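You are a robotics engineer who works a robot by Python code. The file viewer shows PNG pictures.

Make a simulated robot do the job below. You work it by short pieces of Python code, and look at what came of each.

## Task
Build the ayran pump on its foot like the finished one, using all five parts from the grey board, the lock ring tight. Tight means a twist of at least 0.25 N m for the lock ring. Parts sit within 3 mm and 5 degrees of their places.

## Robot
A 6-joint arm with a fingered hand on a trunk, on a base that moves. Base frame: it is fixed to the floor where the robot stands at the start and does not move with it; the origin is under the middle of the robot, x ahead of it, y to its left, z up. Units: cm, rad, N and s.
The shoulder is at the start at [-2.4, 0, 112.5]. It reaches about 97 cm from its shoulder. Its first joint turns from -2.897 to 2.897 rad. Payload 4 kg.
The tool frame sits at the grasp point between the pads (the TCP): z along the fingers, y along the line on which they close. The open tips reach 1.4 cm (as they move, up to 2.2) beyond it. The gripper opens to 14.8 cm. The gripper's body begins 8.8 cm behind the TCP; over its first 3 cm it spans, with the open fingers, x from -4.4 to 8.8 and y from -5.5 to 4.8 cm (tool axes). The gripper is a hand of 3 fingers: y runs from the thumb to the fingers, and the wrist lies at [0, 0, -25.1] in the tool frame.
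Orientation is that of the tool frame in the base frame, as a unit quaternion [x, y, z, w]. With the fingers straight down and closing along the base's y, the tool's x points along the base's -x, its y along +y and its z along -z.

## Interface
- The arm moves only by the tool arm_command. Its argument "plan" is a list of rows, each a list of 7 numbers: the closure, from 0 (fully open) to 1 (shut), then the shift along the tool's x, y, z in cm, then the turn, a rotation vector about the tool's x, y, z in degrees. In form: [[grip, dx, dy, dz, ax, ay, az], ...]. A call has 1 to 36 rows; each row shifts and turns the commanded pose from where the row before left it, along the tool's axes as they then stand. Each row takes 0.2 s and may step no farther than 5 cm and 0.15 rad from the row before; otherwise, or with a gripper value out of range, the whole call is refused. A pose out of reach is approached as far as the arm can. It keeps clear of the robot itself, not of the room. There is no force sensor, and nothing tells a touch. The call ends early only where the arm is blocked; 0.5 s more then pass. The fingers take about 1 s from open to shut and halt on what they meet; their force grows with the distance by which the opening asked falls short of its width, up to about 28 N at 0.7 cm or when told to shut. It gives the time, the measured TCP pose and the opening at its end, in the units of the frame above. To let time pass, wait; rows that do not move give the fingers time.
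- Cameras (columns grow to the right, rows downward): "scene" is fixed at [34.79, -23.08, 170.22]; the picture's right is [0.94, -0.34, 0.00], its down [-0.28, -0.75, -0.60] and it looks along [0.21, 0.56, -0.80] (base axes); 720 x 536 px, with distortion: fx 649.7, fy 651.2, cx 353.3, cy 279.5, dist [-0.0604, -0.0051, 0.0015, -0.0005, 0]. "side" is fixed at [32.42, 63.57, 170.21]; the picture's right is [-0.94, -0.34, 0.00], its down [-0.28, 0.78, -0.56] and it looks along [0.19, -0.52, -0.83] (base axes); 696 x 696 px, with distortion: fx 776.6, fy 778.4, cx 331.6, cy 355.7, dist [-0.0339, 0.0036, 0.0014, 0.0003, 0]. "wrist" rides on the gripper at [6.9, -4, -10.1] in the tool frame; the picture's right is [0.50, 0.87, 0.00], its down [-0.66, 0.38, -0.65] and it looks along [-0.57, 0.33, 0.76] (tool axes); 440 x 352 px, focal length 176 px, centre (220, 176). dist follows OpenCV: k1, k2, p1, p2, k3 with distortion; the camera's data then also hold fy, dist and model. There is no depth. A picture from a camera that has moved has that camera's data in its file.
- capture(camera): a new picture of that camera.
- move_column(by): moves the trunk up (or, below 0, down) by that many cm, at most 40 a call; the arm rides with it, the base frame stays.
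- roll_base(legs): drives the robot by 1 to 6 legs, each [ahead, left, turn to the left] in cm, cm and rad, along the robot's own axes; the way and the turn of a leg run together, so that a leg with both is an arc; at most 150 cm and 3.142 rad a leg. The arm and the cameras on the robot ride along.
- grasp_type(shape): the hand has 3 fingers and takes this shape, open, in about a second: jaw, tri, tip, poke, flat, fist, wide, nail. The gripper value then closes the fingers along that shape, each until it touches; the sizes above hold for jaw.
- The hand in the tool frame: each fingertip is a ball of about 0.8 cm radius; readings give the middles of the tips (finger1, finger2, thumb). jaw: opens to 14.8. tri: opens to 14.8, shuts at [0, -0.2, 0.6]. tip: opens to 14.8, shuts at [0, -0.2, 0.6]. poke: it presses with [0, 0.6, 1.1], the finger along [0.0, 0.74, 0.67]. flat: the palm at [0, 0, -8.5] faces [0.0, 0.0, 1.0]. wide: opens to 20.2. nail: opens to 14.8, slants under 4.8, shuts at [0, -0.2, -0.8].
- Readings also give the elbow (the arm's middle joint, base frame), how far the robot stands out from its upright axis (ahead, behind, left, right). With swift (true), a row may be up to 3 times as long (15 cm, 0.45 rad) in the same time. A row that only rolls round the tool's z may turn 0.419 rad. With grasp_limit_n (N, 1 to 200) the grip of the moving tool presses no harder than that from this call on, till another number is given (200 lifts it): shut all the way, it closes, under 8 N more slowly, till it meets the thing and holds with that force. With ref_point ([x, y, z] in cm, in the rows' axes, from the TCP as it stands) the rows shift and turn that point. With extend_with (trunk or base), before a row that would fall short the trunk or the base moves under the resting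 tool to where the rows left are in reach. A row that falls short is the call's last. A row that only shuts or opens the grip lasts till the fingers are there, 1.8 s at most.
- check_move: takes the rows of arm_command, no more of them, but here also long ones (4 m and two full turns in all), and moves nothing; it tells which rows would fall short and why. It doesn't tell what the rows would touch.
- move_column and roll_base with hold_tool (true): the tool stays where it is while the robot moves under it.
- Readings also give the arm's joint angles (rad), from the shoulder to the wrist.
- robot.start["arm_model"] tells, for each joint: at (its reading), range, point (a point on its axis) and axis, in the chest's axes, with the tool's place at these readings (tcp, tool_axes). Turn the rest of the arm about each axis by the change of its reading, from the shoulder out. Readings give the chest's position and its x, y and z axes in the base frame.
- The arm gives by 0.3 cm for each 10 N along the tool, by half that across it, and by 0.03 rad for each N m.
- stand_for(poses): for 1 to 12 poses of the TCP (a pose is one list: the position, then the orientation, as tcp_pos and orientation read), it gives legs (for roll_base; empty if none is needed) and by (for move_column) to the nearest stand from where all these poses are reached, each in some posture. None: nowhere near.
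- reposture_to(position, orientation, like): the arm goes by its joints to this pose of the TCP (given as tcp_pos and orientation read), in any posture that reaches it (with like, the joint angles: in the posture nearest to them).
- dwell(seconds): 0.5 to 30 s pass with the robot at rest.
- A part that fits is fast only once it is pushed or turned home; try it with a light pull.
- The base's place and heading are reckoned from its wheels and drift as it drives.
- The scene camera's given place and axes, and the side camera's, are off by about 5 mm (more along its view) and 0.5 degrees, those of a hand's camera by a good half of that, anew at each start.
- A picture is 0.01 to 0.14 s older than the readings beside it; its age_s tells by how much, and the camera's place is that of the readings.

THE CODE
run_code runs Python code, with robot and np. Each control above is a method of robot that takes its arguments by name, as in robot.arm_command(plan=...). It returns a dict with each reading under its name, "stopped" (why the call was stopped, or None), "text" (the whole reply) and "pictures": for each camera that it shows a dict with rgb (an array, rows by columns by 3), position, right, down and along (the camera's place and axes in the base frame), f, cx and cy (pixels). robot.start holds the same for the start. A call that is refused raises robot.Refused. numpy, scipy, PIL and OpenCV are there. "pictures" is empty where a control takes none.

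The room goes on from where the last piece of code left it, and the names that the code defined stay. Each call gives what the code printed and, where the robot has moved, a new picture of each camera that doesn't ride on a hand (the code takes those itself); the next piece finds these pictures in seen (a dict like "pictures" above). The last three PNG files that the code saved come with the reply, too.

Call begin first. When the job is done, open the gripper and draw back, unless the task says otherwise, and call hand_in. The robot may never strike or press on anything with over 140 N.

Request:
begin()

```text
The code runs in /workdir/runs/start0.
clock: 0.0
tcp_pos: [24.72, 31.78, 118.11]
orientation: [0.0, 1.0, 0.0, 0.0]
width: 14.8
shape: jaw
fingertips: [[7.09, 3.98, 0.61], [-7.02, 4.13, 0.64], [0.01, -8.22, 0.53]]
joint angles: [-0.949, 0.021, 0.0, 1.756, -0.112, 1.288, -0.593]
elbow: [5.09, 3.81, 149.01]
trunk travel left (down, up): [-27.5, 4.2]
robot x, y, heading: [-0.09, -0.13, -0.002]
stands out: [32.9, 27.8, 37.3, 26.0]
chest position: [-5.41, 0.08, 112.99]
chest axes: [[0.9912, 0.0, -0.1322], [0.0, 1.0, 0.0], [0.1322, 0.0, 0.9912]]
at 0 s; pictures: scene, side
```

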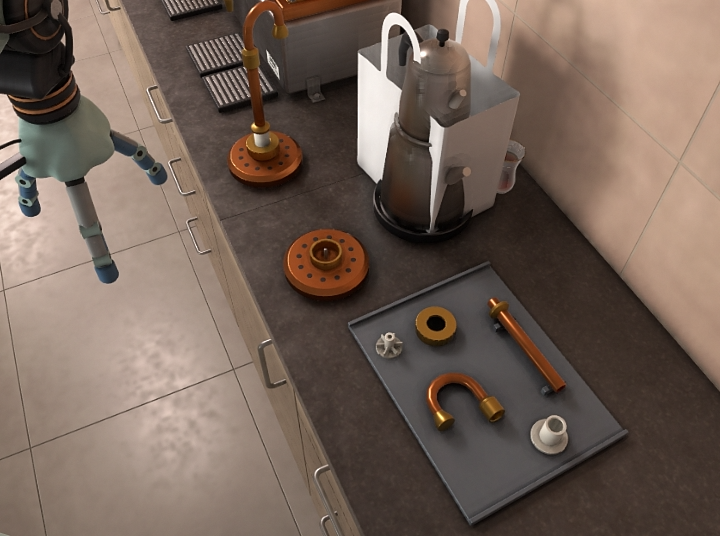

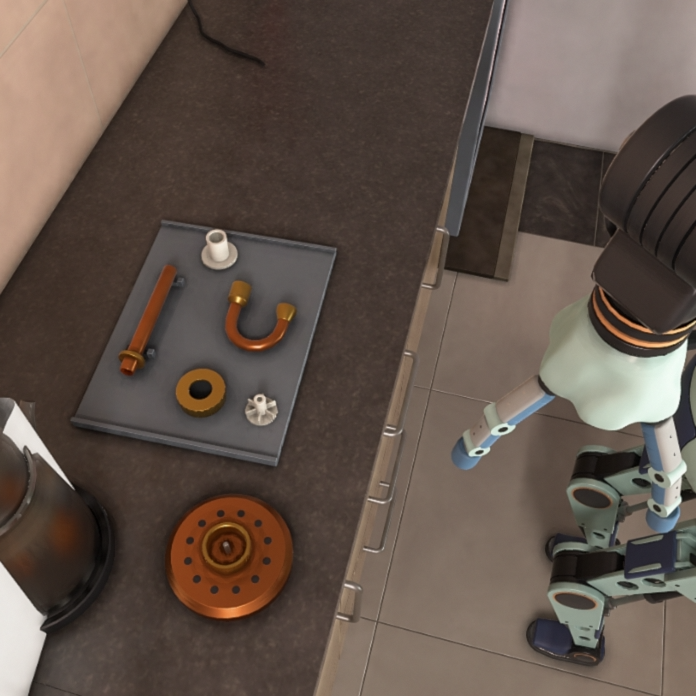

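```python
import numpy as np, cv2, json
from PIL import Image
s=robot.start
for k,v in s.items():
    if k!='pictures': print(k, v)
for c,p in s['pictures'].items():
    print(c,{k:v for k,v in p.items() if k!='rgb'})
def crop(img,box,scale,name):
    im=Image.fromarray(img).crop(box); im=im.resize((int(im.width*scale),int(im.height*scale)),Image.BICUBIC); im.save(name)
sc=s['pictures']['scene']['rgb']; sd=s['pictures']['side']['rgb']
crop(sc,(200,0,340,200),5,'a.png')
crop(sc,(270,210,640,530),3,'b.png')
crop(sd,(60,200,360,630),3,'c.png')
```

```text
stopped None
text clock: 0.0
tcp_pos: [24.72, 31.78, 118.11]
orientation: [0.0, 1.0, 0.0, 0.0]
width: 14.8
shape: jaw
fingertips: [[7.09, 3.98, 0.61], [-7.02, 4.13, 0.64], [0.01, -8.22, 0.53]]
joint angles: [-0.949, 0.021, 0.0, 1.756, -0.112, 1.288, -0.593]
elbow: [5.09, 3.81, 149.01]
trunk travel left (down, up): [-27.5, 4.2]
robot x, y, heading: [-0.09, -0.13, -0.002]
stands out: [32.9, 27.8, 37.3, 26.0]
chest position: [-5.41, 0.08, 112.99]
chest axes: [[0.9912, 0.0, -0.1322], [0.0, 1.0, 0.0], [0.1322, 0.0, 0.9912]]
clock 0.0
tcp_pos [24.72, 31.78, 118.11]
orientation [0.0, 1.0, 0.0, 0.0]
width 14.8
shape jaw
fingertips [[7.09, 3.98, 0.61], [-7.02, 4.13, 0.64], [0.01, -8.22, 0.53]]
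joint angles [-0.949, 0.021, 0.0, 1.756, -0.112, 1.288, -0.593]
elbow [5.09, 3.81, 149.01]
trunk travel left (down, up) [-27.5, 4.2]
robot x, y, heading [-0.09, -0.13, -0.002]
stands out [32.9, 27.8, 37.3, 26.0]
chest position [-5.41, 0.08, 112.99]
chest axes [[0.9912, 0.0, -0.1322], [0.0, 1.0, 0.0], [0.1322, 0.0, 0.9912]]
arm_model {'at': [-0.94946, 0.02077, 0.0, 1.75632, -0.11222, 1.28858, -0.59411], 'range': [[-2.86234, 2.86234], [-1.46608, 2.05949], [0.0, 0.0], [0.03491, 2.56563], [-2.86234, 2.86234], [-2.00713, 2.00713], [-3.00197, 3.00197]], 'point': [[3.0, 0.0, -16.75], [3.0, 0.0, 0.0], [3.14, 0.19, 11.23], [5.67, 3.72, 37.35], [12.42, 13.16, 38.81], [25.81, 31.86, 33.99], [26.74, 31.86, 27.05]], 'axis': [[0.0, 0.0, -1.0], [-0.8131, 0.5821, 0.0], [0.0, 0.0, 0.0], [-0.8131, 0.5821, 0.0], [0.5698, 0.7958, -0.2049], [-0.8213, 0.5598, -0.1096], [0.1323, 0.0001, -0.9912]], 'slides': [False, False, False, False, False, False, False], 'tcp': [29.13, 31.86, 9.14], 'tool_axes': [[-0.9912, 0.0001, -0.1323], [0.0, 1.0, 0.0001], [0.1323, 0.0001, -0.9912]]}
scene {'position': array([ 34.79, -23.08, 170.22]), 'right': array([ 0.939, -0.344,  0.   ]), 'down': array([-0.276 , -0.7535, -0.5968]), 'along': array([ 0.2053,  0.5603, -0.8024]), 'f': 649.7, 'cx': 353.3, 'cy': 279.5, 'fy': 651.2, 'dist': array([-0.0604, -0.0051,  0.0015, -0.0005,  0.    ]), 'model': 'radial', 'age_s': 0.081}
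wrist {'position': array([ 17.89,  27.92, 128.23]), 'right': array([-4.996e-01,  8.663e-01, -4.000e-04]), 'down': array([0.6548, 0.3779, 0.6544]), 'along': array([ 0.5671,  0.3266, -0.7561]), 'f': 176.4, 'cx': 220.0, 'cy': 176.0, 'age_s': 0.087}
side {'position': array([ 32.42,  63.57, 170.21]), 'right': array([-0.9404, -0.3399,  0.    ]), 'down': array([-0.2828,  0.7823, -0.5551]), 'along': array([ 0.1887, -0.522 , -0.8318]), 'f': 776.6, 'cx': 331.6, 'cy': 355.7, 'fy': 778.4, 'dist': array([-0.0339,  0.0036,  0.0014,  0.0003,  0.    ]), 'model': 'radial', 'age_s': 0.079}
at 0 s; pictures: a.png, b.png, c.png
```

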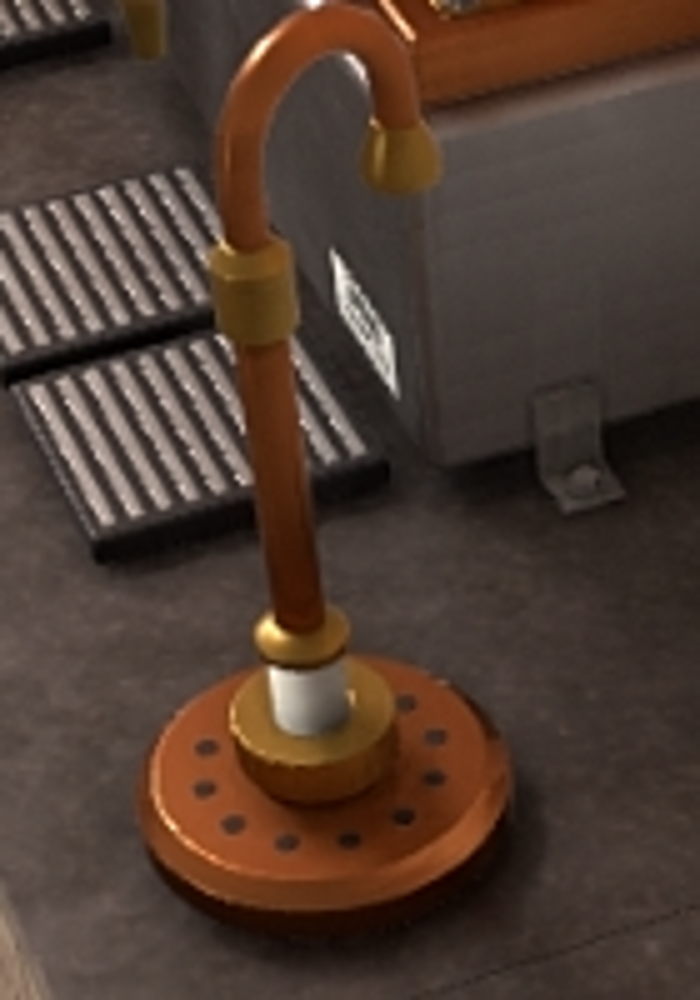

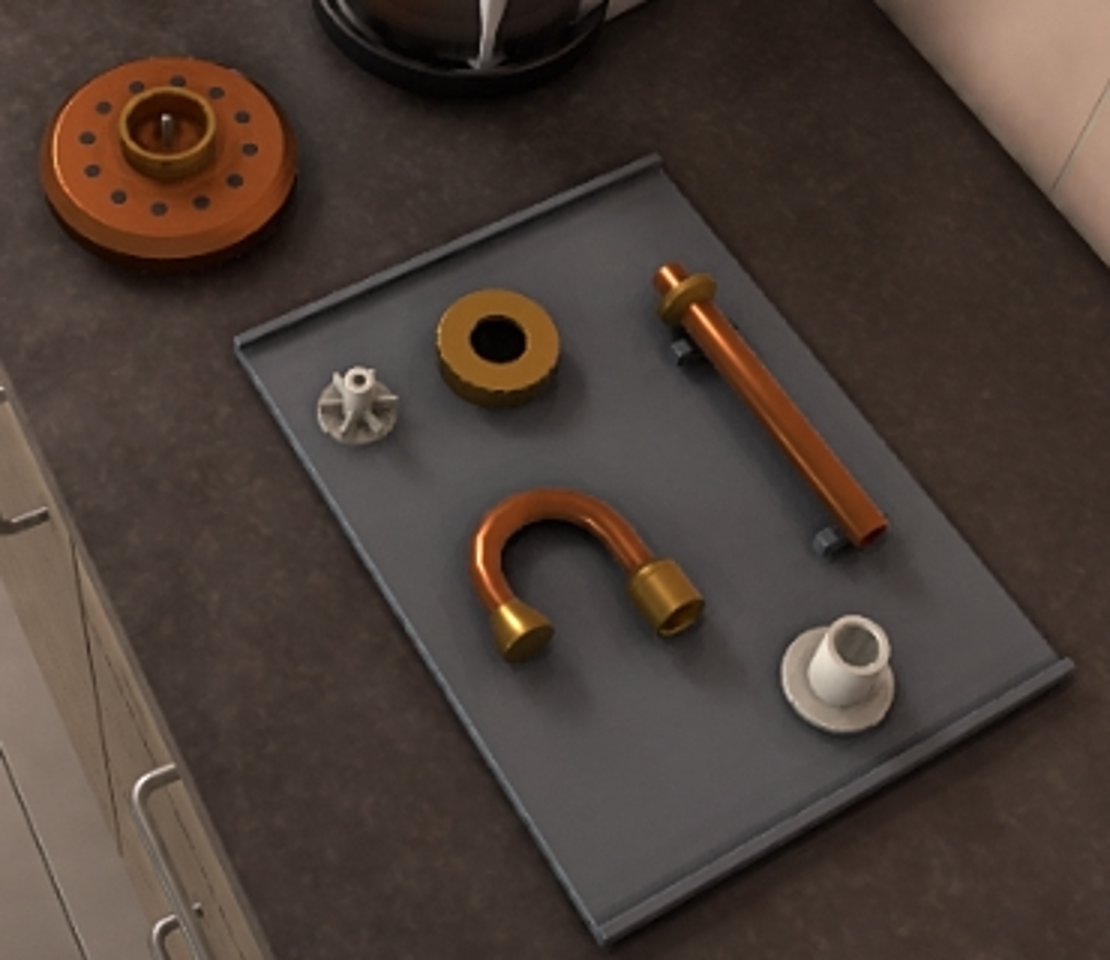

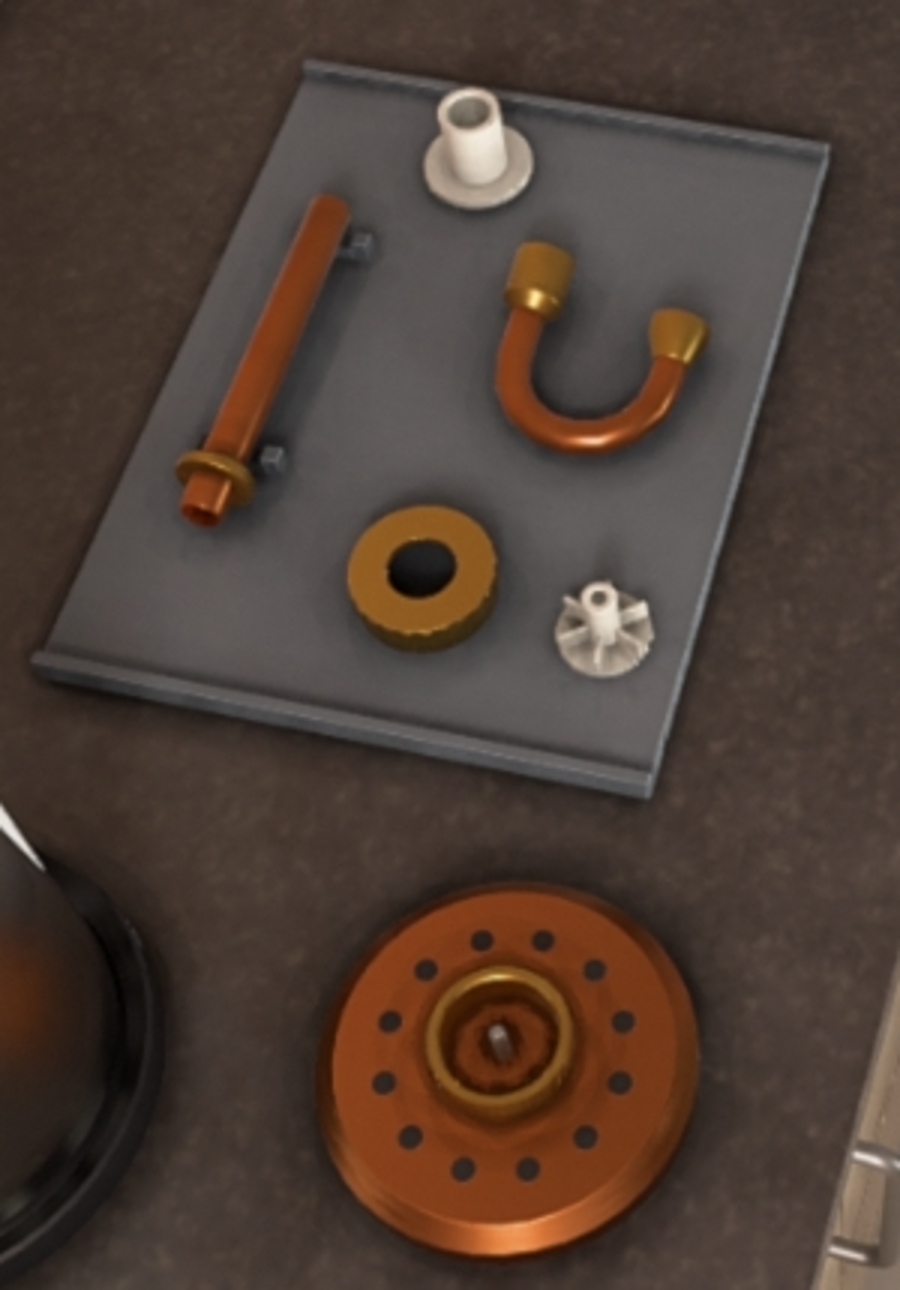

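```python
from scipy.spatial.transform import Rotation as Rot
from scipy.optimize import least_squares
def camK(p):
    K=np.array([[p['f'],0,p['cx']],[0,p.get('fy',p['f']),p['cy']],[0,0,1.]])
    d=np.array(p.get('dist',np.zeros(5)),float)
    R=np.array([p['right'],p['down'],p['along']],float)
    u,_,vt=np.linalg.svd(R); R=u@vt
    return K,d,R,np.array(p['position'],float)
def ray(p,uv):
    K,d,R,c=camK(p)
    n=cv2.undistortPoints(np.array([[uv]],float),K,d)[0,0]
    v=R.T@np.array([n[0],n[1],1]); return c,v/np.linalg.norm(v)
def proj(p,X):
    K,d,R,c=camK(p)
    X=np.atleast_2d(np.array(X,float))
    Xc=(X-c)@R.T
    uv,_=cv2.projectPoints(Xc,np.zeros(3),np.zeros(3),K,d)
    return uv[:,0]
def tri(obs):
    A=np.zeros((3,3));b=np.zeros(3)
    rs=[ray(p,uv) for p,uv in obs]
    for c,v in rs:
        M=np.eye(3)-np.outer(v,v);A+=M;b+=M@c
    X=np.linalg.solve(A,b)
    return X,[round(float(np.linalg.norm(np.cross(X-c,v))),2) for c,v in rs]
def onz(p,uv,z):
    c,v=ray(p,uv); return c+v*(z-c[2])/v[2]
P0=s['pictures']; SC0=P0['scene']; SD0=P0['side']
def B(x,y): return (270+x/3-0.5+1/6,210+y/3-0.5+1/6)
def C(x,y): return (60+x/3-0.5+1/6,200+y/3-0.5+1/6)
pts={'pin top':(B(166,117),C(496,1032)),'collar':(B(168,126),C(499,1037)),'imp top':(B(359,378),C(598,597)),'imp base':(B(358,410),C(604,633)),
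'ring top':(B(498,339),C(421,568)),'white top':(B(857,642),C(468,108)),'white flange':(B(838,677),C(478,165)),
'tube end collar':(B(668,272),C(201,515)),'tube end':(B(873,535),C(331,205)),'collar':(B(686,297),C(215,478)),
'b1':(B(237,342),C(652,780)),'b2':(B(657,157),C(34,657)),'b3':(B(1072,662),C(307,62)),'b4':(B(600,932),C(829,146)),
'neck socket':(B(683,617),C(545,255)),'neck nozzle':(B(528,643),C(682,322)),'neck apex':(B(548,503),C(580,436)),'footcollar':(B(168,126),C(499,1037))}
np.set_printoptions(precision=2,suppress=True)
for k,(a,b) in pts.items():
    print(k,*tri([(SC0,a),(SD0,b)]))
Image.fromarray(P0['wrist']['rgb']).resize((880,704),Image.BICUBIC).save('a.png')
```

```text
pin top [53.07 39.93 90.38] [0.02, 0.02]
collar [74.63 21.3  88.37] [0.04, 0.04]
imp top [56.8  21.83 89.69] [0.01, 0.01]
imp base [56.84 21.78 86.71] [0.05, 0.05]
ring top [64.59 22.32 88.31] [0.01, 0.01]
white top [71.85  0.92 91.26] [0.05, 0.05]
white flange [71.92  0.92 87.35] [0.01, 0.01]
tube end collar [74.47 23.06 88.22] [0.04, 0.04]
tube end [76.66  6.23 88.44] [0.07, 0.07]
b1 [52.45 27.42 87.01] [0.09, 0.09]
b2 [78.22 30.88 86.87] [0.07, 0.07]
b3 [82.47 -2.28 87.35] [0.02, 0.02]
b4 [56.75 -5.59 87.57] [0.01, 0.01]
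neck socket [66.27  5.63 88.5 ] [0.04, 0.04]
neck nozzle [59.12  6.97 88.4 ] [0.02, 0.02]
neck apex [62.3  13.36 87.46] [0.93, 0.93]
footcollar [53.11 39.86 89.68] [0.05, 0.05]
at 0 s; pictures: a.png
```

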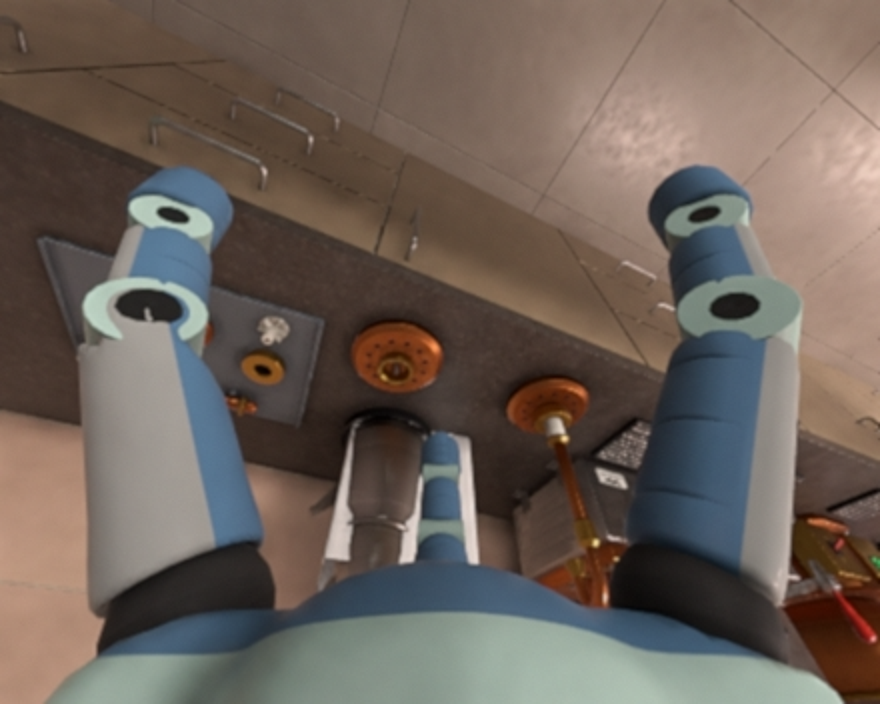

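```python
z0=85.8
for uv in [(316,696),(400,420),(450,205),(492,2)]: print('edge side',onz(SD0,uv,z0))
for uv in [(348,536),(215,220),(120,2)]: print('edge scene',onz(SC0,uv,z0))
for uv in [(720,395),(525,165)]: print('wall',onz(SC0,uv,z0))
print('finished foot',onz(SC0,(265.5,154),87.8), 'foot',onz(SC0,(326,260),87.8))
print('kettle',onz(SC0,(422,208),z0+1), onz(SC0,(373,205),z0+1), onz(SC0,(420,243),z0), onz(SC0,(358,170),z0),onz(SC0,(495,210),z0))
q=[0,1,0,0]
for P in [[53,40,90],[57,22,89],[72,1,89],[76,14,88],[62,12,88]]:
    print(P,robot.stand_for(poses=[P+q]))
print(robot.stand_for(poses=[P+q for P in [[53,40,90],[57,22,89],[72,1,89],[76,14,88],[62,12,88],[53,40,105],[76,14,105],[72,1,100]]]))
crop(sc,(275,220,380,310),9,'a.png')
crop(sd,(160,485,300,625),7,'b.png')
```

```text
edge side [38.98 50.11 85.8 ]
edge side [40.35 16.7  85.8 ]
edge side [ 44.06 -21.05  85.8 ]
edge side [ 50.34 -75.72  85.8 ]
edge scene [41.94 -1.64 85.8 ]
edge scene [38.19 56.29 85.8 ]
edge scene [ 31.88 134.88  85.8 ]
wall [99.51 -2.19 85.8 ]
wall [95.88 49.91 85.8 ]
finished foot [50.55 67.25 87.8 ] foot [53.08 39.68 87.8 ]
kettle [72.74 45.63 86.8 ] [64.95 49.22 86.8 ] [69.63 39.2  85.8 ] [65.9 59.3 85.8] [85.16 41.61 85.8 ]
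[53, 40, 90] {'stopped': None, 'text': 'legs: [[7.5, 7.5, 0.0]]\nby: 0.0', 'legs': [[7.5, 7.5, 0.0]], 'by': 0.0, 'pictures': {}}
[57, 22, 89] {'stopped': None, 'text': 'legs: [[7.5, 0.0, 0.0]]\nby: 0.0', 'legs': [[7.5, 0.0, 0.0]], 'by': 0.0, 'pictures': {}}
[72, 1, 89] {'stopped': None, 'text': 'legs: [[15.0, 0.0, 0.0]]\nby: 0.0', 'legs': [[15.0, 0.0, 0.0]], 'by': 0.0, 'pictures': {}}
[76, 14, 88] {'stopped': None, 'text': 'legs: [[15.0, 7.5, 0.0]]\nby: 0.0', 'legs': [[15.0, 7.5, 0.0]], 'by': 0.0, 'pictures': {}}
[62, 12, 88] {'stopped': None, 'text': 'legs: [[7.5, 0.0, 0.0]]\nby: 0.0', 'legs': [[7.5, 0.0, 0.0]], 'by': 0.0, 'pictures': {}}
{'stopped': None, 'text': 'legs: [[15.0, 7.5, 0.0]]\nby: 0.0', 'legs': [[15.0, 7.5, 0.0]], 'by': 0.0, 'pictures': {}}
at 0 s; pictures: scene, side, a.png, b.png
```

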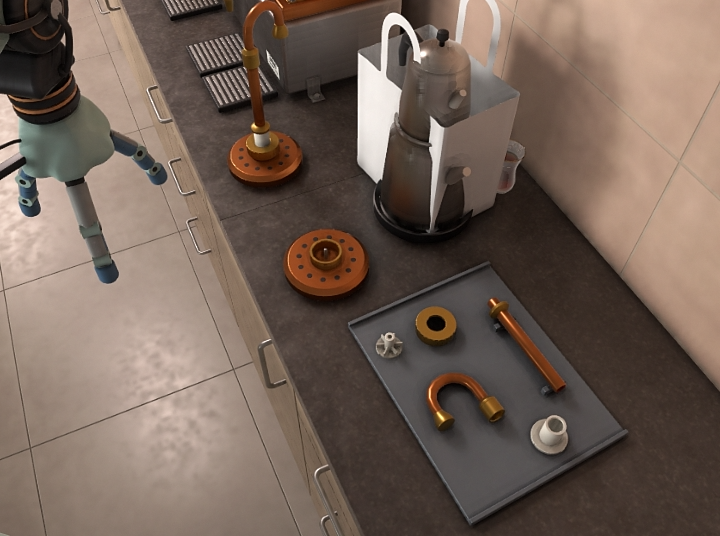

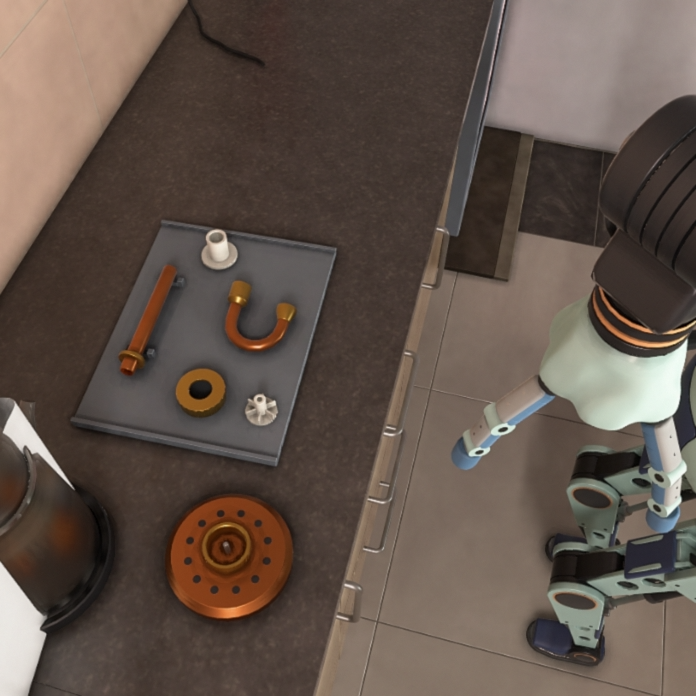

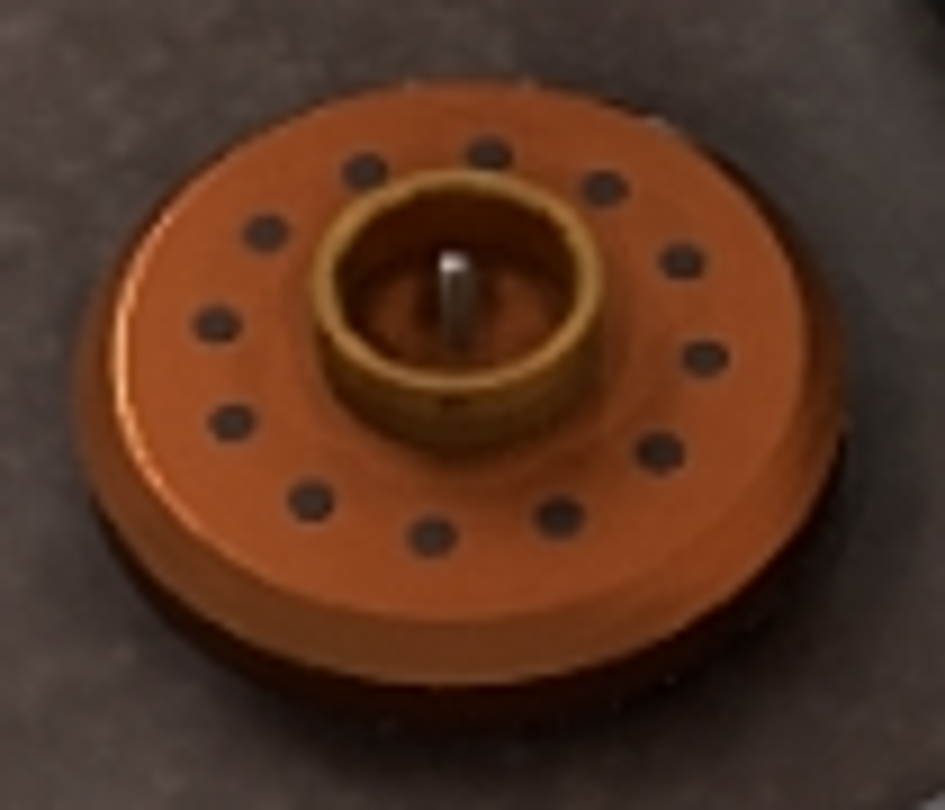

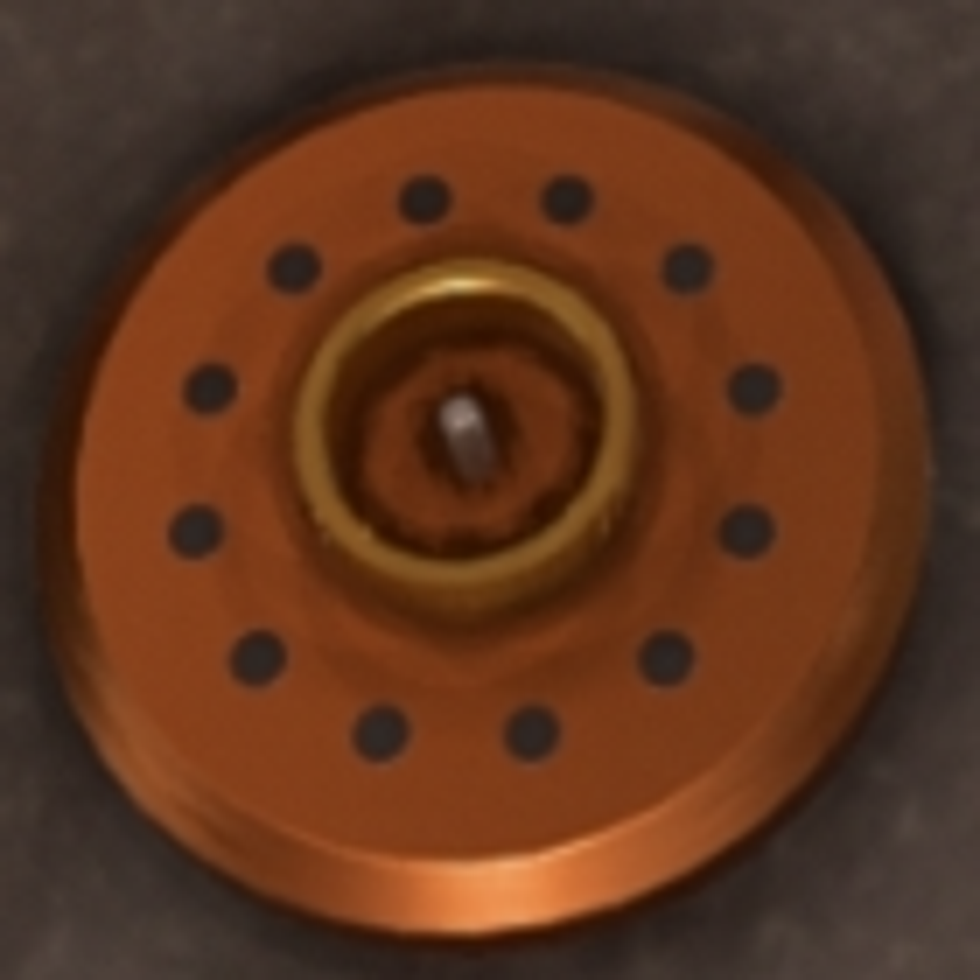

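```python
for uv,z in [((527,638),3),((545,545),3),((548,590),45),((567,490),45),((548,590),35),((567,490),55)]: print(uv,z,onz(SD0,uv,z))
print('handles',tri([(SC0,(259,346)),(SD0,(388,485))]))
for z in (80,70,60): print(z,onz(SD0,(388,490),z),onz(SD0,(402,430),z), onz(SD0,(360,590),z))
print('toe kick', onz(SD0,(362,690),0),onz(SD0,(430,390),0))
def Rq(q): return Rot.from_quat(q).as_matrix()
def qR(R): return Rot.from_matrix(R).as_quat().tolist()
def Rdown(yaw_deg):
    # fingers down; yaw 0 = start orientation (tool x = -X, tool y = +Y)
    return Rot.from_euler('z',yaw_deg,degrees=True).as_matrix()@np.diag([-1.,1,-1])
def Rxz(x,z):
    z=np.array(z,float);z/=np.linalg.norm(z);x=np.array(x,float);x-=z*(x@z);x/=np.linalg.norm(x)
    return np.column_stack([x,np.cross(z,x),z])
am=s['arm_model']
def fk(qj,chest_p,chest_R):
    p=np.array(am['tcp'],float);R=np.array(am['tool_axes'],float).T
    for i in range(6,-1,-1):
        ax=np.array(am['axis'][i],float)
        if np.linalg.norm(ax)<0.5: continue
        Q=Rot.from_rotvec(ax/np.linalg.norm(ax)*(qj[i]-am['at'][i])).as_matrix();o=np.array(am['point'][i])
        p=o+Q@(p-o);R=Q@R
    return chest_p+chest_R@p, chest_R@R
cp0=np.array(s['chest position']);cR0=np.array(s['chest axes']).T
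print(fk(s['joint angles'],cp0,cR0))
lo=np.array([r[0] for r in am['range']]);hi=np.array([r[1] for r in am['range']])
idx=[0,1,3,4,5,6]
def ik(p,R,cp,cR,seeds=12,q0=None):
    out=[];rng=np.random.default_rng(0)
    for k in range(seeds):
        x0=np.array(q0)[idx] if (k==0 and q0 is not None) else rng.uniform(lo[idx],hi[idx])
        x0=np.clip(x0,lo[idx]+1e-3,hi[idx]-1e-3)
        def f(x):
            qq=np.zeros(7);qq[idx]=x;a,b=fk(qq,cp,cR)
            return np.r_[(a-p)/20,Rot.from_matrix(R.T@b).as_rotvec()]
        r=least_squares(f,x0,bounds=(lo[idx],hi[idx]),max_nfev=60)
        if r.cost<1e-7 and not any(np.abs(r.x-o).max()<0.02 for o in out): out.append(r.x)
    return out
for base in ([15,12],[18,15]):
  cp=cp0+np.array(base+[0])
  print(base)
  for nm,p,R in [('white',[72,1,89],Rdown(0)),('tube',[75.5,14,88],Rdown(97)),('neck',[66,8,88],Rdown(-83)),('foot',[53,40,91],Rdown(0)),
    ('tubeins x',[53,40,103],Rxz([0,0,1],[1,0,0])),('tubeins 45',[53,40,103],Rxz([0,0,1],[1,1,0])),('tubeins y',[53,40,103],Rxz([0,0,1],[0,1,0])),('neckins',[53,40,113],Rxz([0,0,1],[1,-1,0])),('neckins',[53,40,113],Rxz([0,0,1],[1,1,0]))]:
    print(nm,ik(np.array(p),R,cp,cR0,seeds=8,q0=s['joint angles']))
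```

```text
(527, 638) 3 [ 7.81 11.34  3.  ]
(545, 545) 3 [ 8.28 -9.9   3.  ]
(548, 590) 45 [12.38 15.87 45.  ]
(567, 490) 45 [12.69 -2.57 45.  ]
(548, 590) 35 [10.78 12.06 35.  ]
(567, 490) 55 [14.26  2.71 55.  ]
handles (array([38.73, 27.01, 89.14]), [0.13, 0.13])
80 [39.38 23.53 80.  ] [40.21 14.82 80.  ] [38.65 36.61 80.  ]
70 [40.15 19.09 70.  ] [41.08  9.41 70.  ] [39.34 33.63 70.  ]
60 [40.92 14.66 60.  ] [41.94  4.01 60.  ] [40.03 30.64 60.  ]
toe kick [37.15 32.12  0.  ] [ 43.76 -41.91   0.  ]
(array([ 24.7 ,  31.95, 118.2 ]), array([[-1.,  0.,  0.],
       [ 0.,  1.,  0.],
       [-0.,  0., -1.]]))
[15, 12]
white [array([ 0.19,  0.76,  1.38,  0.03,  0.88, -1.78])]
tube []
neck [array([ 0.08,  0.63,  1.69,  0.02,  0.7 , -0.21])]
foot [array([-0.61,  0.51,  1.86, -0.12,  0.67, -0.86])]
tubeins x [array([-1.04,  0.68,  2.4 ,  1.03, -1.67,  1.52]), array([-1.04,  0.68,  2.4 , -2.11,  1.67, -1.63])]
tubeins 45 []
tubeins y [array([-0.07,  0.67,  2.13,  1.64,  1.55, -1.36])]
neckins [array([-1.11,  0.65,  1.79, -1.37,  1.86, -2.16]), array([-1.11,  0.65,  1.79,  1.77, -1.85,  0.98])]
neckins []
[18, 15]
white [array([ 0.25,  0.71,  1.49,  0.04,  0.82, -1.85])]
tube [array([0.02, 0.76, 1.4 , 0.  , 0.85, 3.  ])]
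neck [array([ 0.14,  0.58,  1.79,  0.03,  0.64, -0.29])]
foot [array([-0.6 ,  0.43,  2.01, -0.13,  0.59, -0.87])]
tubeins x [array([-1.07,  0.68,  2.52,  1.08, -1.73,  1.62]), array([-1.07,  0.68,  2.52, -2.06,  1.73, -1.52])]
tubeins 45 []
tubeins y [array([ 0.  ,  0.64,  2.23,  1.57,  1.57, -1.43])]
neckins [array([-1.14,  0.59,  1.94, -1.32,  1.85, -2.07]), array([-1.14,  0.59,  1.94,  1.82, -1.85,  1.07])]
neckins []
at 0 s; pictures: none, as the robot has not moved
```

```python
r=robot.roll_base(legs=[[16,10,0]])
print(r['text'])
```

```text
clock: 1.9
tcp_pos: [40.66, 41.66, 118.2]
orientation: [0.0, 1.0, 0.0, 0.0]
width: 14.8
shape: jaw
fingertips: [[7.09, 3.98, 0.61], [-7.02, 4.13, 0.64], [0.01, -8.22, 0.53]]
joint angles: [-0.949, 0.021, 0.0, 1.756, -0.112, 1.288, -0.593]
elbow: [20.9, 13.45, 149.34]
trunk travel left (down, up): [-27.5, 4.2]
robot x, y, heading: [15.91, 9.82, -0.002]
stands out: [33.0, 27.8, 37.3, 26.0]
chest position: [10.62, 9.82, 113.09]
chest axes: [[0.9912, -0.0003, -0.1327], [0.0003, 1.0, -0.0003], [0.1327, 0.0002, 0.9912]]
at 2 s; pictures: scene, side
```

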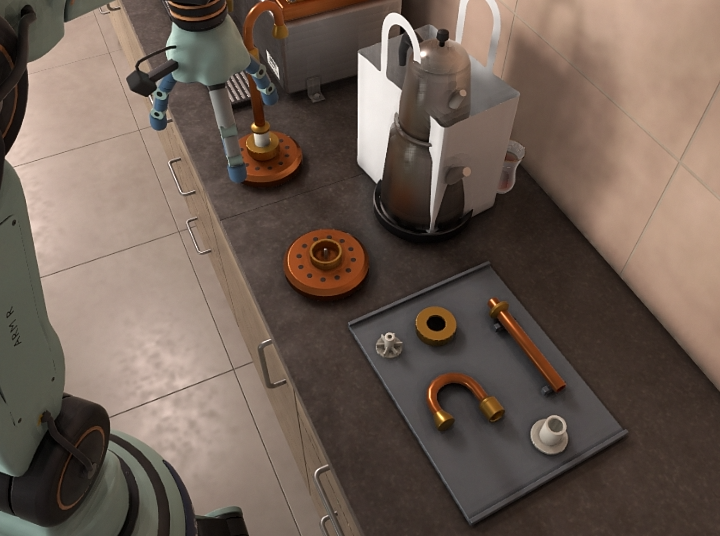

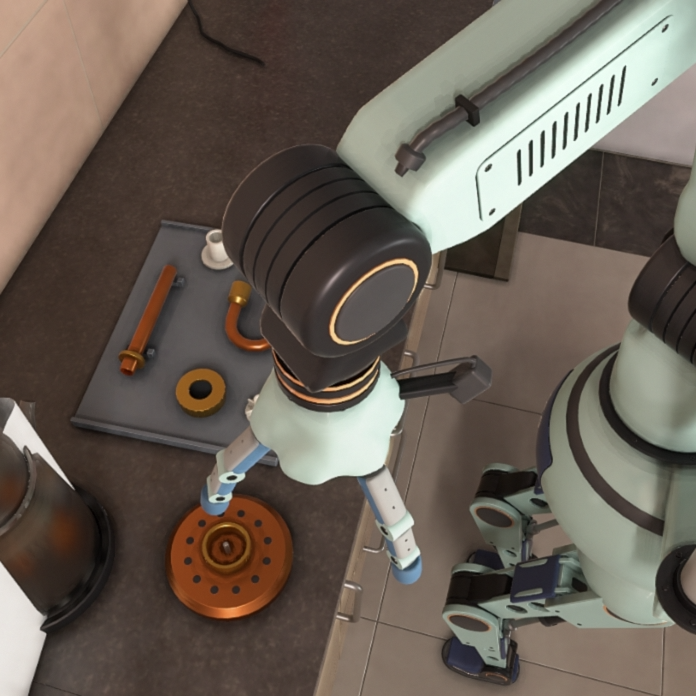

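```python
import pickle
ST={'p':np.array(r['tcp_pos'],float),'R':Rq(r['orientation']),'g':0.0,'r':r}
def mrows(p0,R0,p1,R1,g0,g1,step=3.0,astep=0.12,n=None):
    rv=Rot.from_matrix(R0.T@R1).as_rotvec()
    if n is None: n=max(1,int(np.ceil(max(np.linalg.norm(p1-p0)/step,np.linalg.norm(rv)/astep)-1e-9)))
    rows=[];R=R0.copy();dR=Rot.from_rotvec(rv/n).as_matrix()
    for i in range(n):
        d=R.T@(p1-p0)/n
        rows.append([float(g0+(g1-g0)*(i+1)/n)]+[float(v) for v in d]+[float(v) for v in np.degrees(rv/n)])
        R=R@dR
    return rows
def meas(r=None):
    r=r or ST['r']; return np.array(r['tcp_pos'],float),Rq(r['orientation'])
def report(r,tag=''):
    p,R=meas(r)
    e=np.degrees(Rot.from_matrix(R@ST['R'].T).as_rotvec())
    print(tag,'t',r['clock'],'pos',p,'err',p-ST['p'],'rerr',e,'w',r['width'],'q',np.array(r['joint angles']),'STOP:' +str(r['stopped']) if r['stopped'] else '')
def send(rows,**kw):
    for i in range(0,len(rows),36):
        r=robot.arm_command(plan=rows[i:i+36],**kw); ST['r']=r
        if r['stopped']: break
    return r
def goto(p=None,R=None,g=None,step=3.0,astep=0.12,n=None,quiet=False,**kw):
    p=ST['p'] if p is None else np.array(p,float); R=ST['R'] if R is None else R
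    g=ST['g'] if g is None else g
    rows=mrows(ST['p'],ST['R'],p,R,g,g,step,astep,n)
    r=send(rows,**kw)
    ST['p'],ST['R'],ST['g']=p.copy(),R.copy(),g
    if not quiet or r['stopped']: report(r)
    if r['stopped']:
        print(r['text']); ST['p'],ST['R']=meas(r); raise RuntimeError('stopped')
    return r
def chk(way):
    p,R=ST['p'],ST['R'];rows=[]
    for p1,R1 in way:
        p1=np.array(p1,float);rows+=mrows(p,R,p1,R1,ST['g'],ST['g'],n=1);p,R=p1,R1
    print(robot.check_move(plan=rows)['text'])
def cap(c):
    r=robot.capture(camera=c); p=dict(r['pictures'][c]); 
    rr=r if 'tcp_pos' in r else ST['r']
    p['tcp']=np.array(rr['tcp_pos'],float);p['Rt']=Rq(rr['orientation']);p['tips']=np.array(rr['fingertips']);return p
def show(p,name='a.png',sc=2.5,box=None):
    im=p['rgb'] if isinstance(p,dict) else p
    crop(im,box or (0,0,im.shape[1],im.shape[0]),sc,name)
r=goto([53,38,104],Rdown(0))
print(r['text']); print(r['pictures'].keys())
rr=robot.capture(camera='wrist'); print(rr['text'])
w=cap('wrist');show(w)
```

```text
t 3.8 pos [ 53.    37.99 103.94] err [ 0.   -0.01 -0.06] rerr [0. 0. 0.] w 14.8 q [-0.65  0.29  0.    1.78 -0.1   0.97 -0.87] 
clock: 3.8
tcp_pos: [53.0, 37.99, 103.94]
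orientation: [0.0, 1.0, 0.0, 0.0]
width: 14.8
shape: jaw
fingertips: [[7.09, 3.98, 0.61], [-7.02, 4.13, 0.64], [0.01, -8.22, 0.53]]
joint angles: [-0.653, 0.293, 0.0, 1.778, -0.098, 0.967, -0.867]
elbow: [29.7, 18.58, 145.66]
joints allow a turn about the tool's z of: [3.84, -2.094]
trunk travel left (down, up): [-27.5, 4.2]
robot x, y, heading: [15.94, 9.84, -0.002]
stands out: [45.4, 27.8, 34.1, 26.0]
chest position: [10.57, 9.81, 113.08]
chest axes: [[0.9913, -0.0002, -0.132], [0.0002, 1.0, 0.0001], [0.132, -0.0001, 0.9913]]
dict_keys([])
taken
at 4 s; pictures: scene, side, a.png
```

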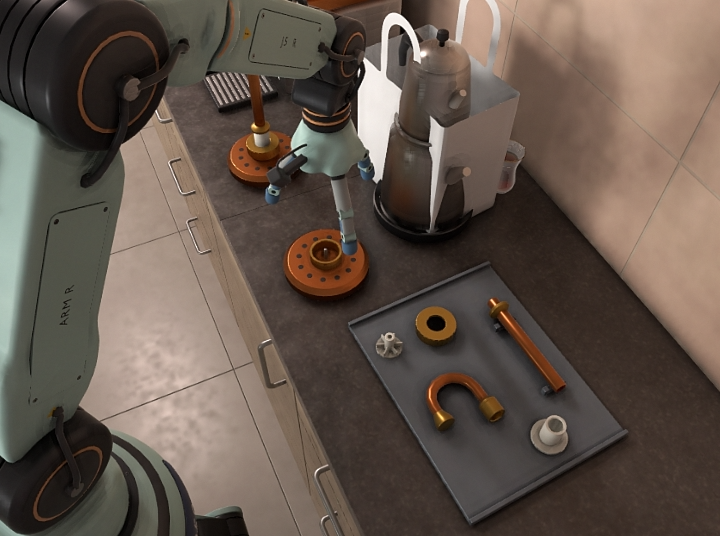

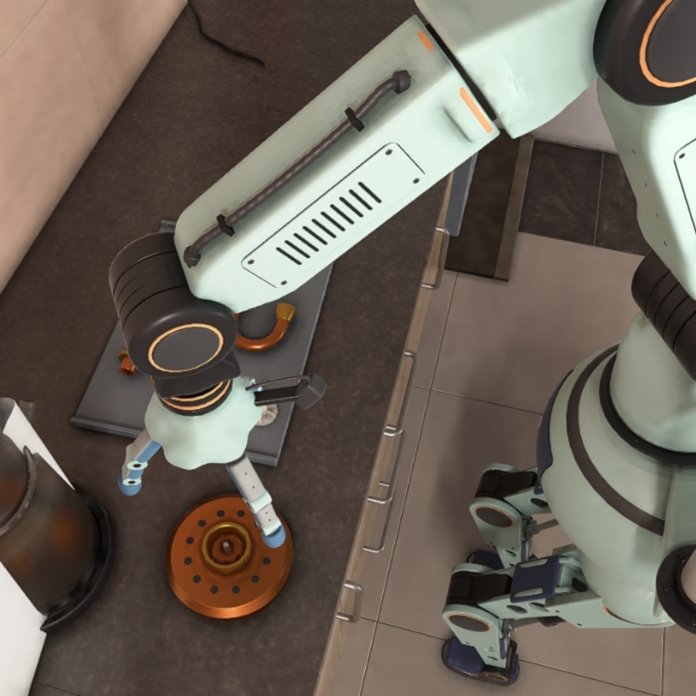

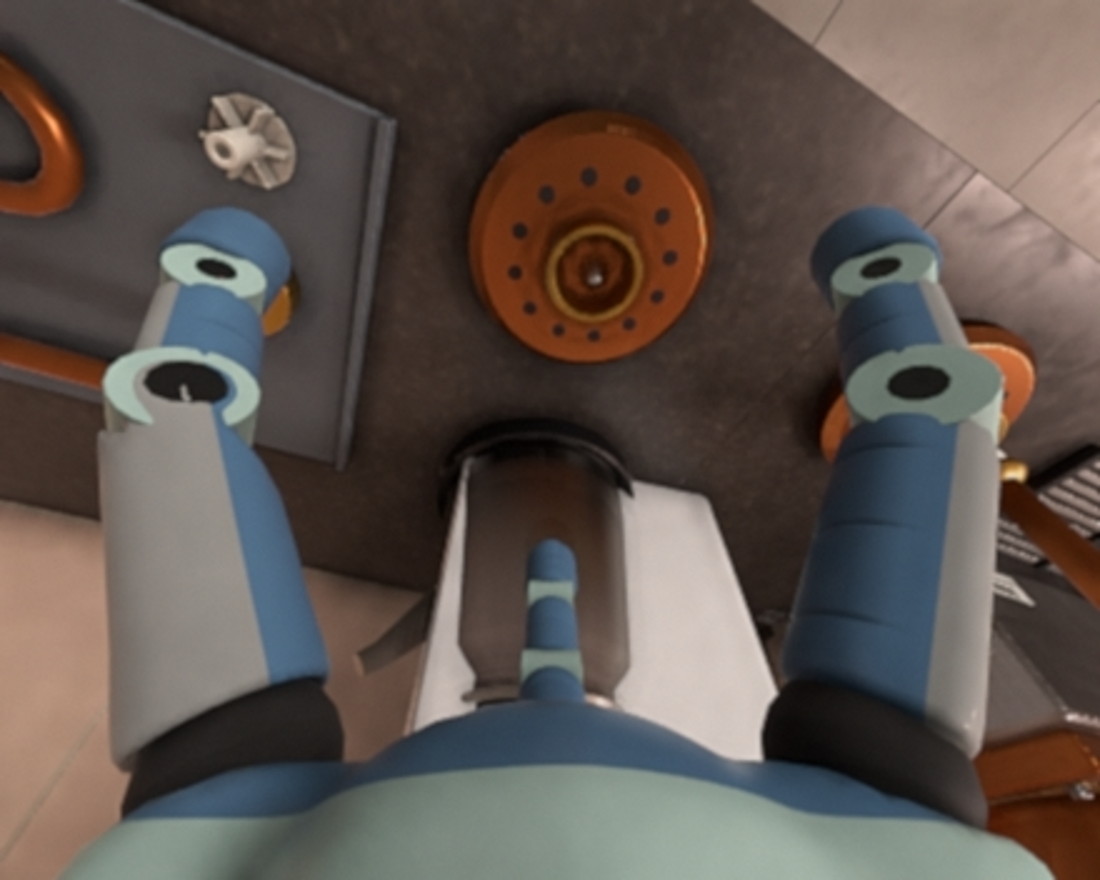

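```python
CAL=[w]
def tilt(R,axis,deg): return Rot.from_rotvec(np.radians(deg)*np.array(axis,float)/np.linalg.norm(axis)).as_matrix()@R
poses=[([53,40,97],Rdown(0)),([50,36,96],Rdown(0)),([53,40,96],Rdown(50)),([52,39,99],Rdown(95)),([50,37,102],Rdown(40)),([53,40,96],Rdown(-50)),([52,40,99],Rdown(-100)),([52,37,102],Rdown(-50)),
 ([52,38,99],tilt(Rdown(0),[1,0,0],20)),([53,40,99],tilt(Rdown(0),[0,1,0],-20)),([53,40,99],Rdown(0))]
for p,R in poses:
    goto(p,R); robot.dwell(seconds=0.5); CAL.append(cap('wrist'))
def sheet(ims,cols,name,sc=1):
    h,w_=ims[0].shape[:2];rows=(len(ims)+cols-1)//cols
    S=np.zeros((rows*h,cols*w_,3),np.uint8)
    for i,im in enumerate(ims): S[i//cols*h:(i//cols+1)*h,i%cols*w_:(i%cols+1)*w_]=im
    show(S,name,sc)
sheet([c['rgb'] for c in CAL],4,'a.png')
```

```text
t 4.9 pos [53.01 39.82 97.  ] err [ 0.01 -0.18  0.  ] rerr [0. 0. 0.] w 14.8 q [-0.67  0.42  0.    1.81 -0.11  0.82 -0.83] 
 t 6.1 pos [50.03 35.96 95.81] err [ 0.03 -0.04 -0.19] rerr [ 0.11 -0.11  0.  ] w 14.8 q [-0.64  0.34  0.    1.99 -0.12  0.71 -0.84] 
 t 8.9 pos [52.93 40.   95.95] err [-0.07  0.   -0.05] rerr [0.01 0.26 0.05] w 14.8 q [-0.67  0.44  0.    1.81 -0.11  0.79 -1.7 ] 
 t 11.1 pos [51.96 38.87 98.96] err [-0.04 -0.13 -0.04] rerr [0.16 0.01 0.27] w 14.8 q [-0.67  0.36  0.    1.84 -0.11  0.84 -2.49] 
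 t 13.6 pos [ 49.95  37.04 102.06] err [-0.05  0.04  0.06] rerr [ 0.12 -0.32 -0.23] w 14.8 q [-0.67  0.25  0.    1.92 -0.11  0.87 -1.53] 
 t 17.3 pos [52.99 39.93 95.83] err [-0.01 -0.07 -0.17] rerr [-0.06  0.41 -0.16] w 14.8 q [-0.67  0.44  0.    1.81 -0.11  0.8   0.05] 
 t 19.8 pos [51.97 39.83 99.2 ] err [-0.03 -0.17  0.2 ] rerr [0.09 0.07 0.02] w 14.8 q [-0.69  0.37  0.    1.82 -0.11  0.85  0.93] 
 t 22.3 pos [ 52.    37.03 102.03] err [0.   0.03 0.03] rerr [ 0.05  0.1  -0.05] w 14.8 q [-0.65  0.28  0.    1.85 -0.1   0.9   0.01] 
 t 24.8 pos [51.97 38.08 98.99] err [-0.03  0.08 -0.01] rerr [-0.19  0.09  0.13] w 14.8 q [-0.49  0.26  0.    2.04  0.43  0.61 -1.43] 
 t 26.7 pos [53.05 40.05 99.08] err [0.05 0.05 0.08] rerr [ 0.15  0.19 -0.21] w 14.8 q [-0.8   0.29  0.    2.03 -0.66  0.57 -0.25] 
 t 28.2 pos [53.04 40.15 99.07] err [0.04 0.15 0.07] rerr [ 0.11  0.11 -0.23] w 14.8 q [-0.68  0.39  0.    1.78 -0.1   0.87 -0.83]
at 29 s; pictures: scene, side, a.png
```

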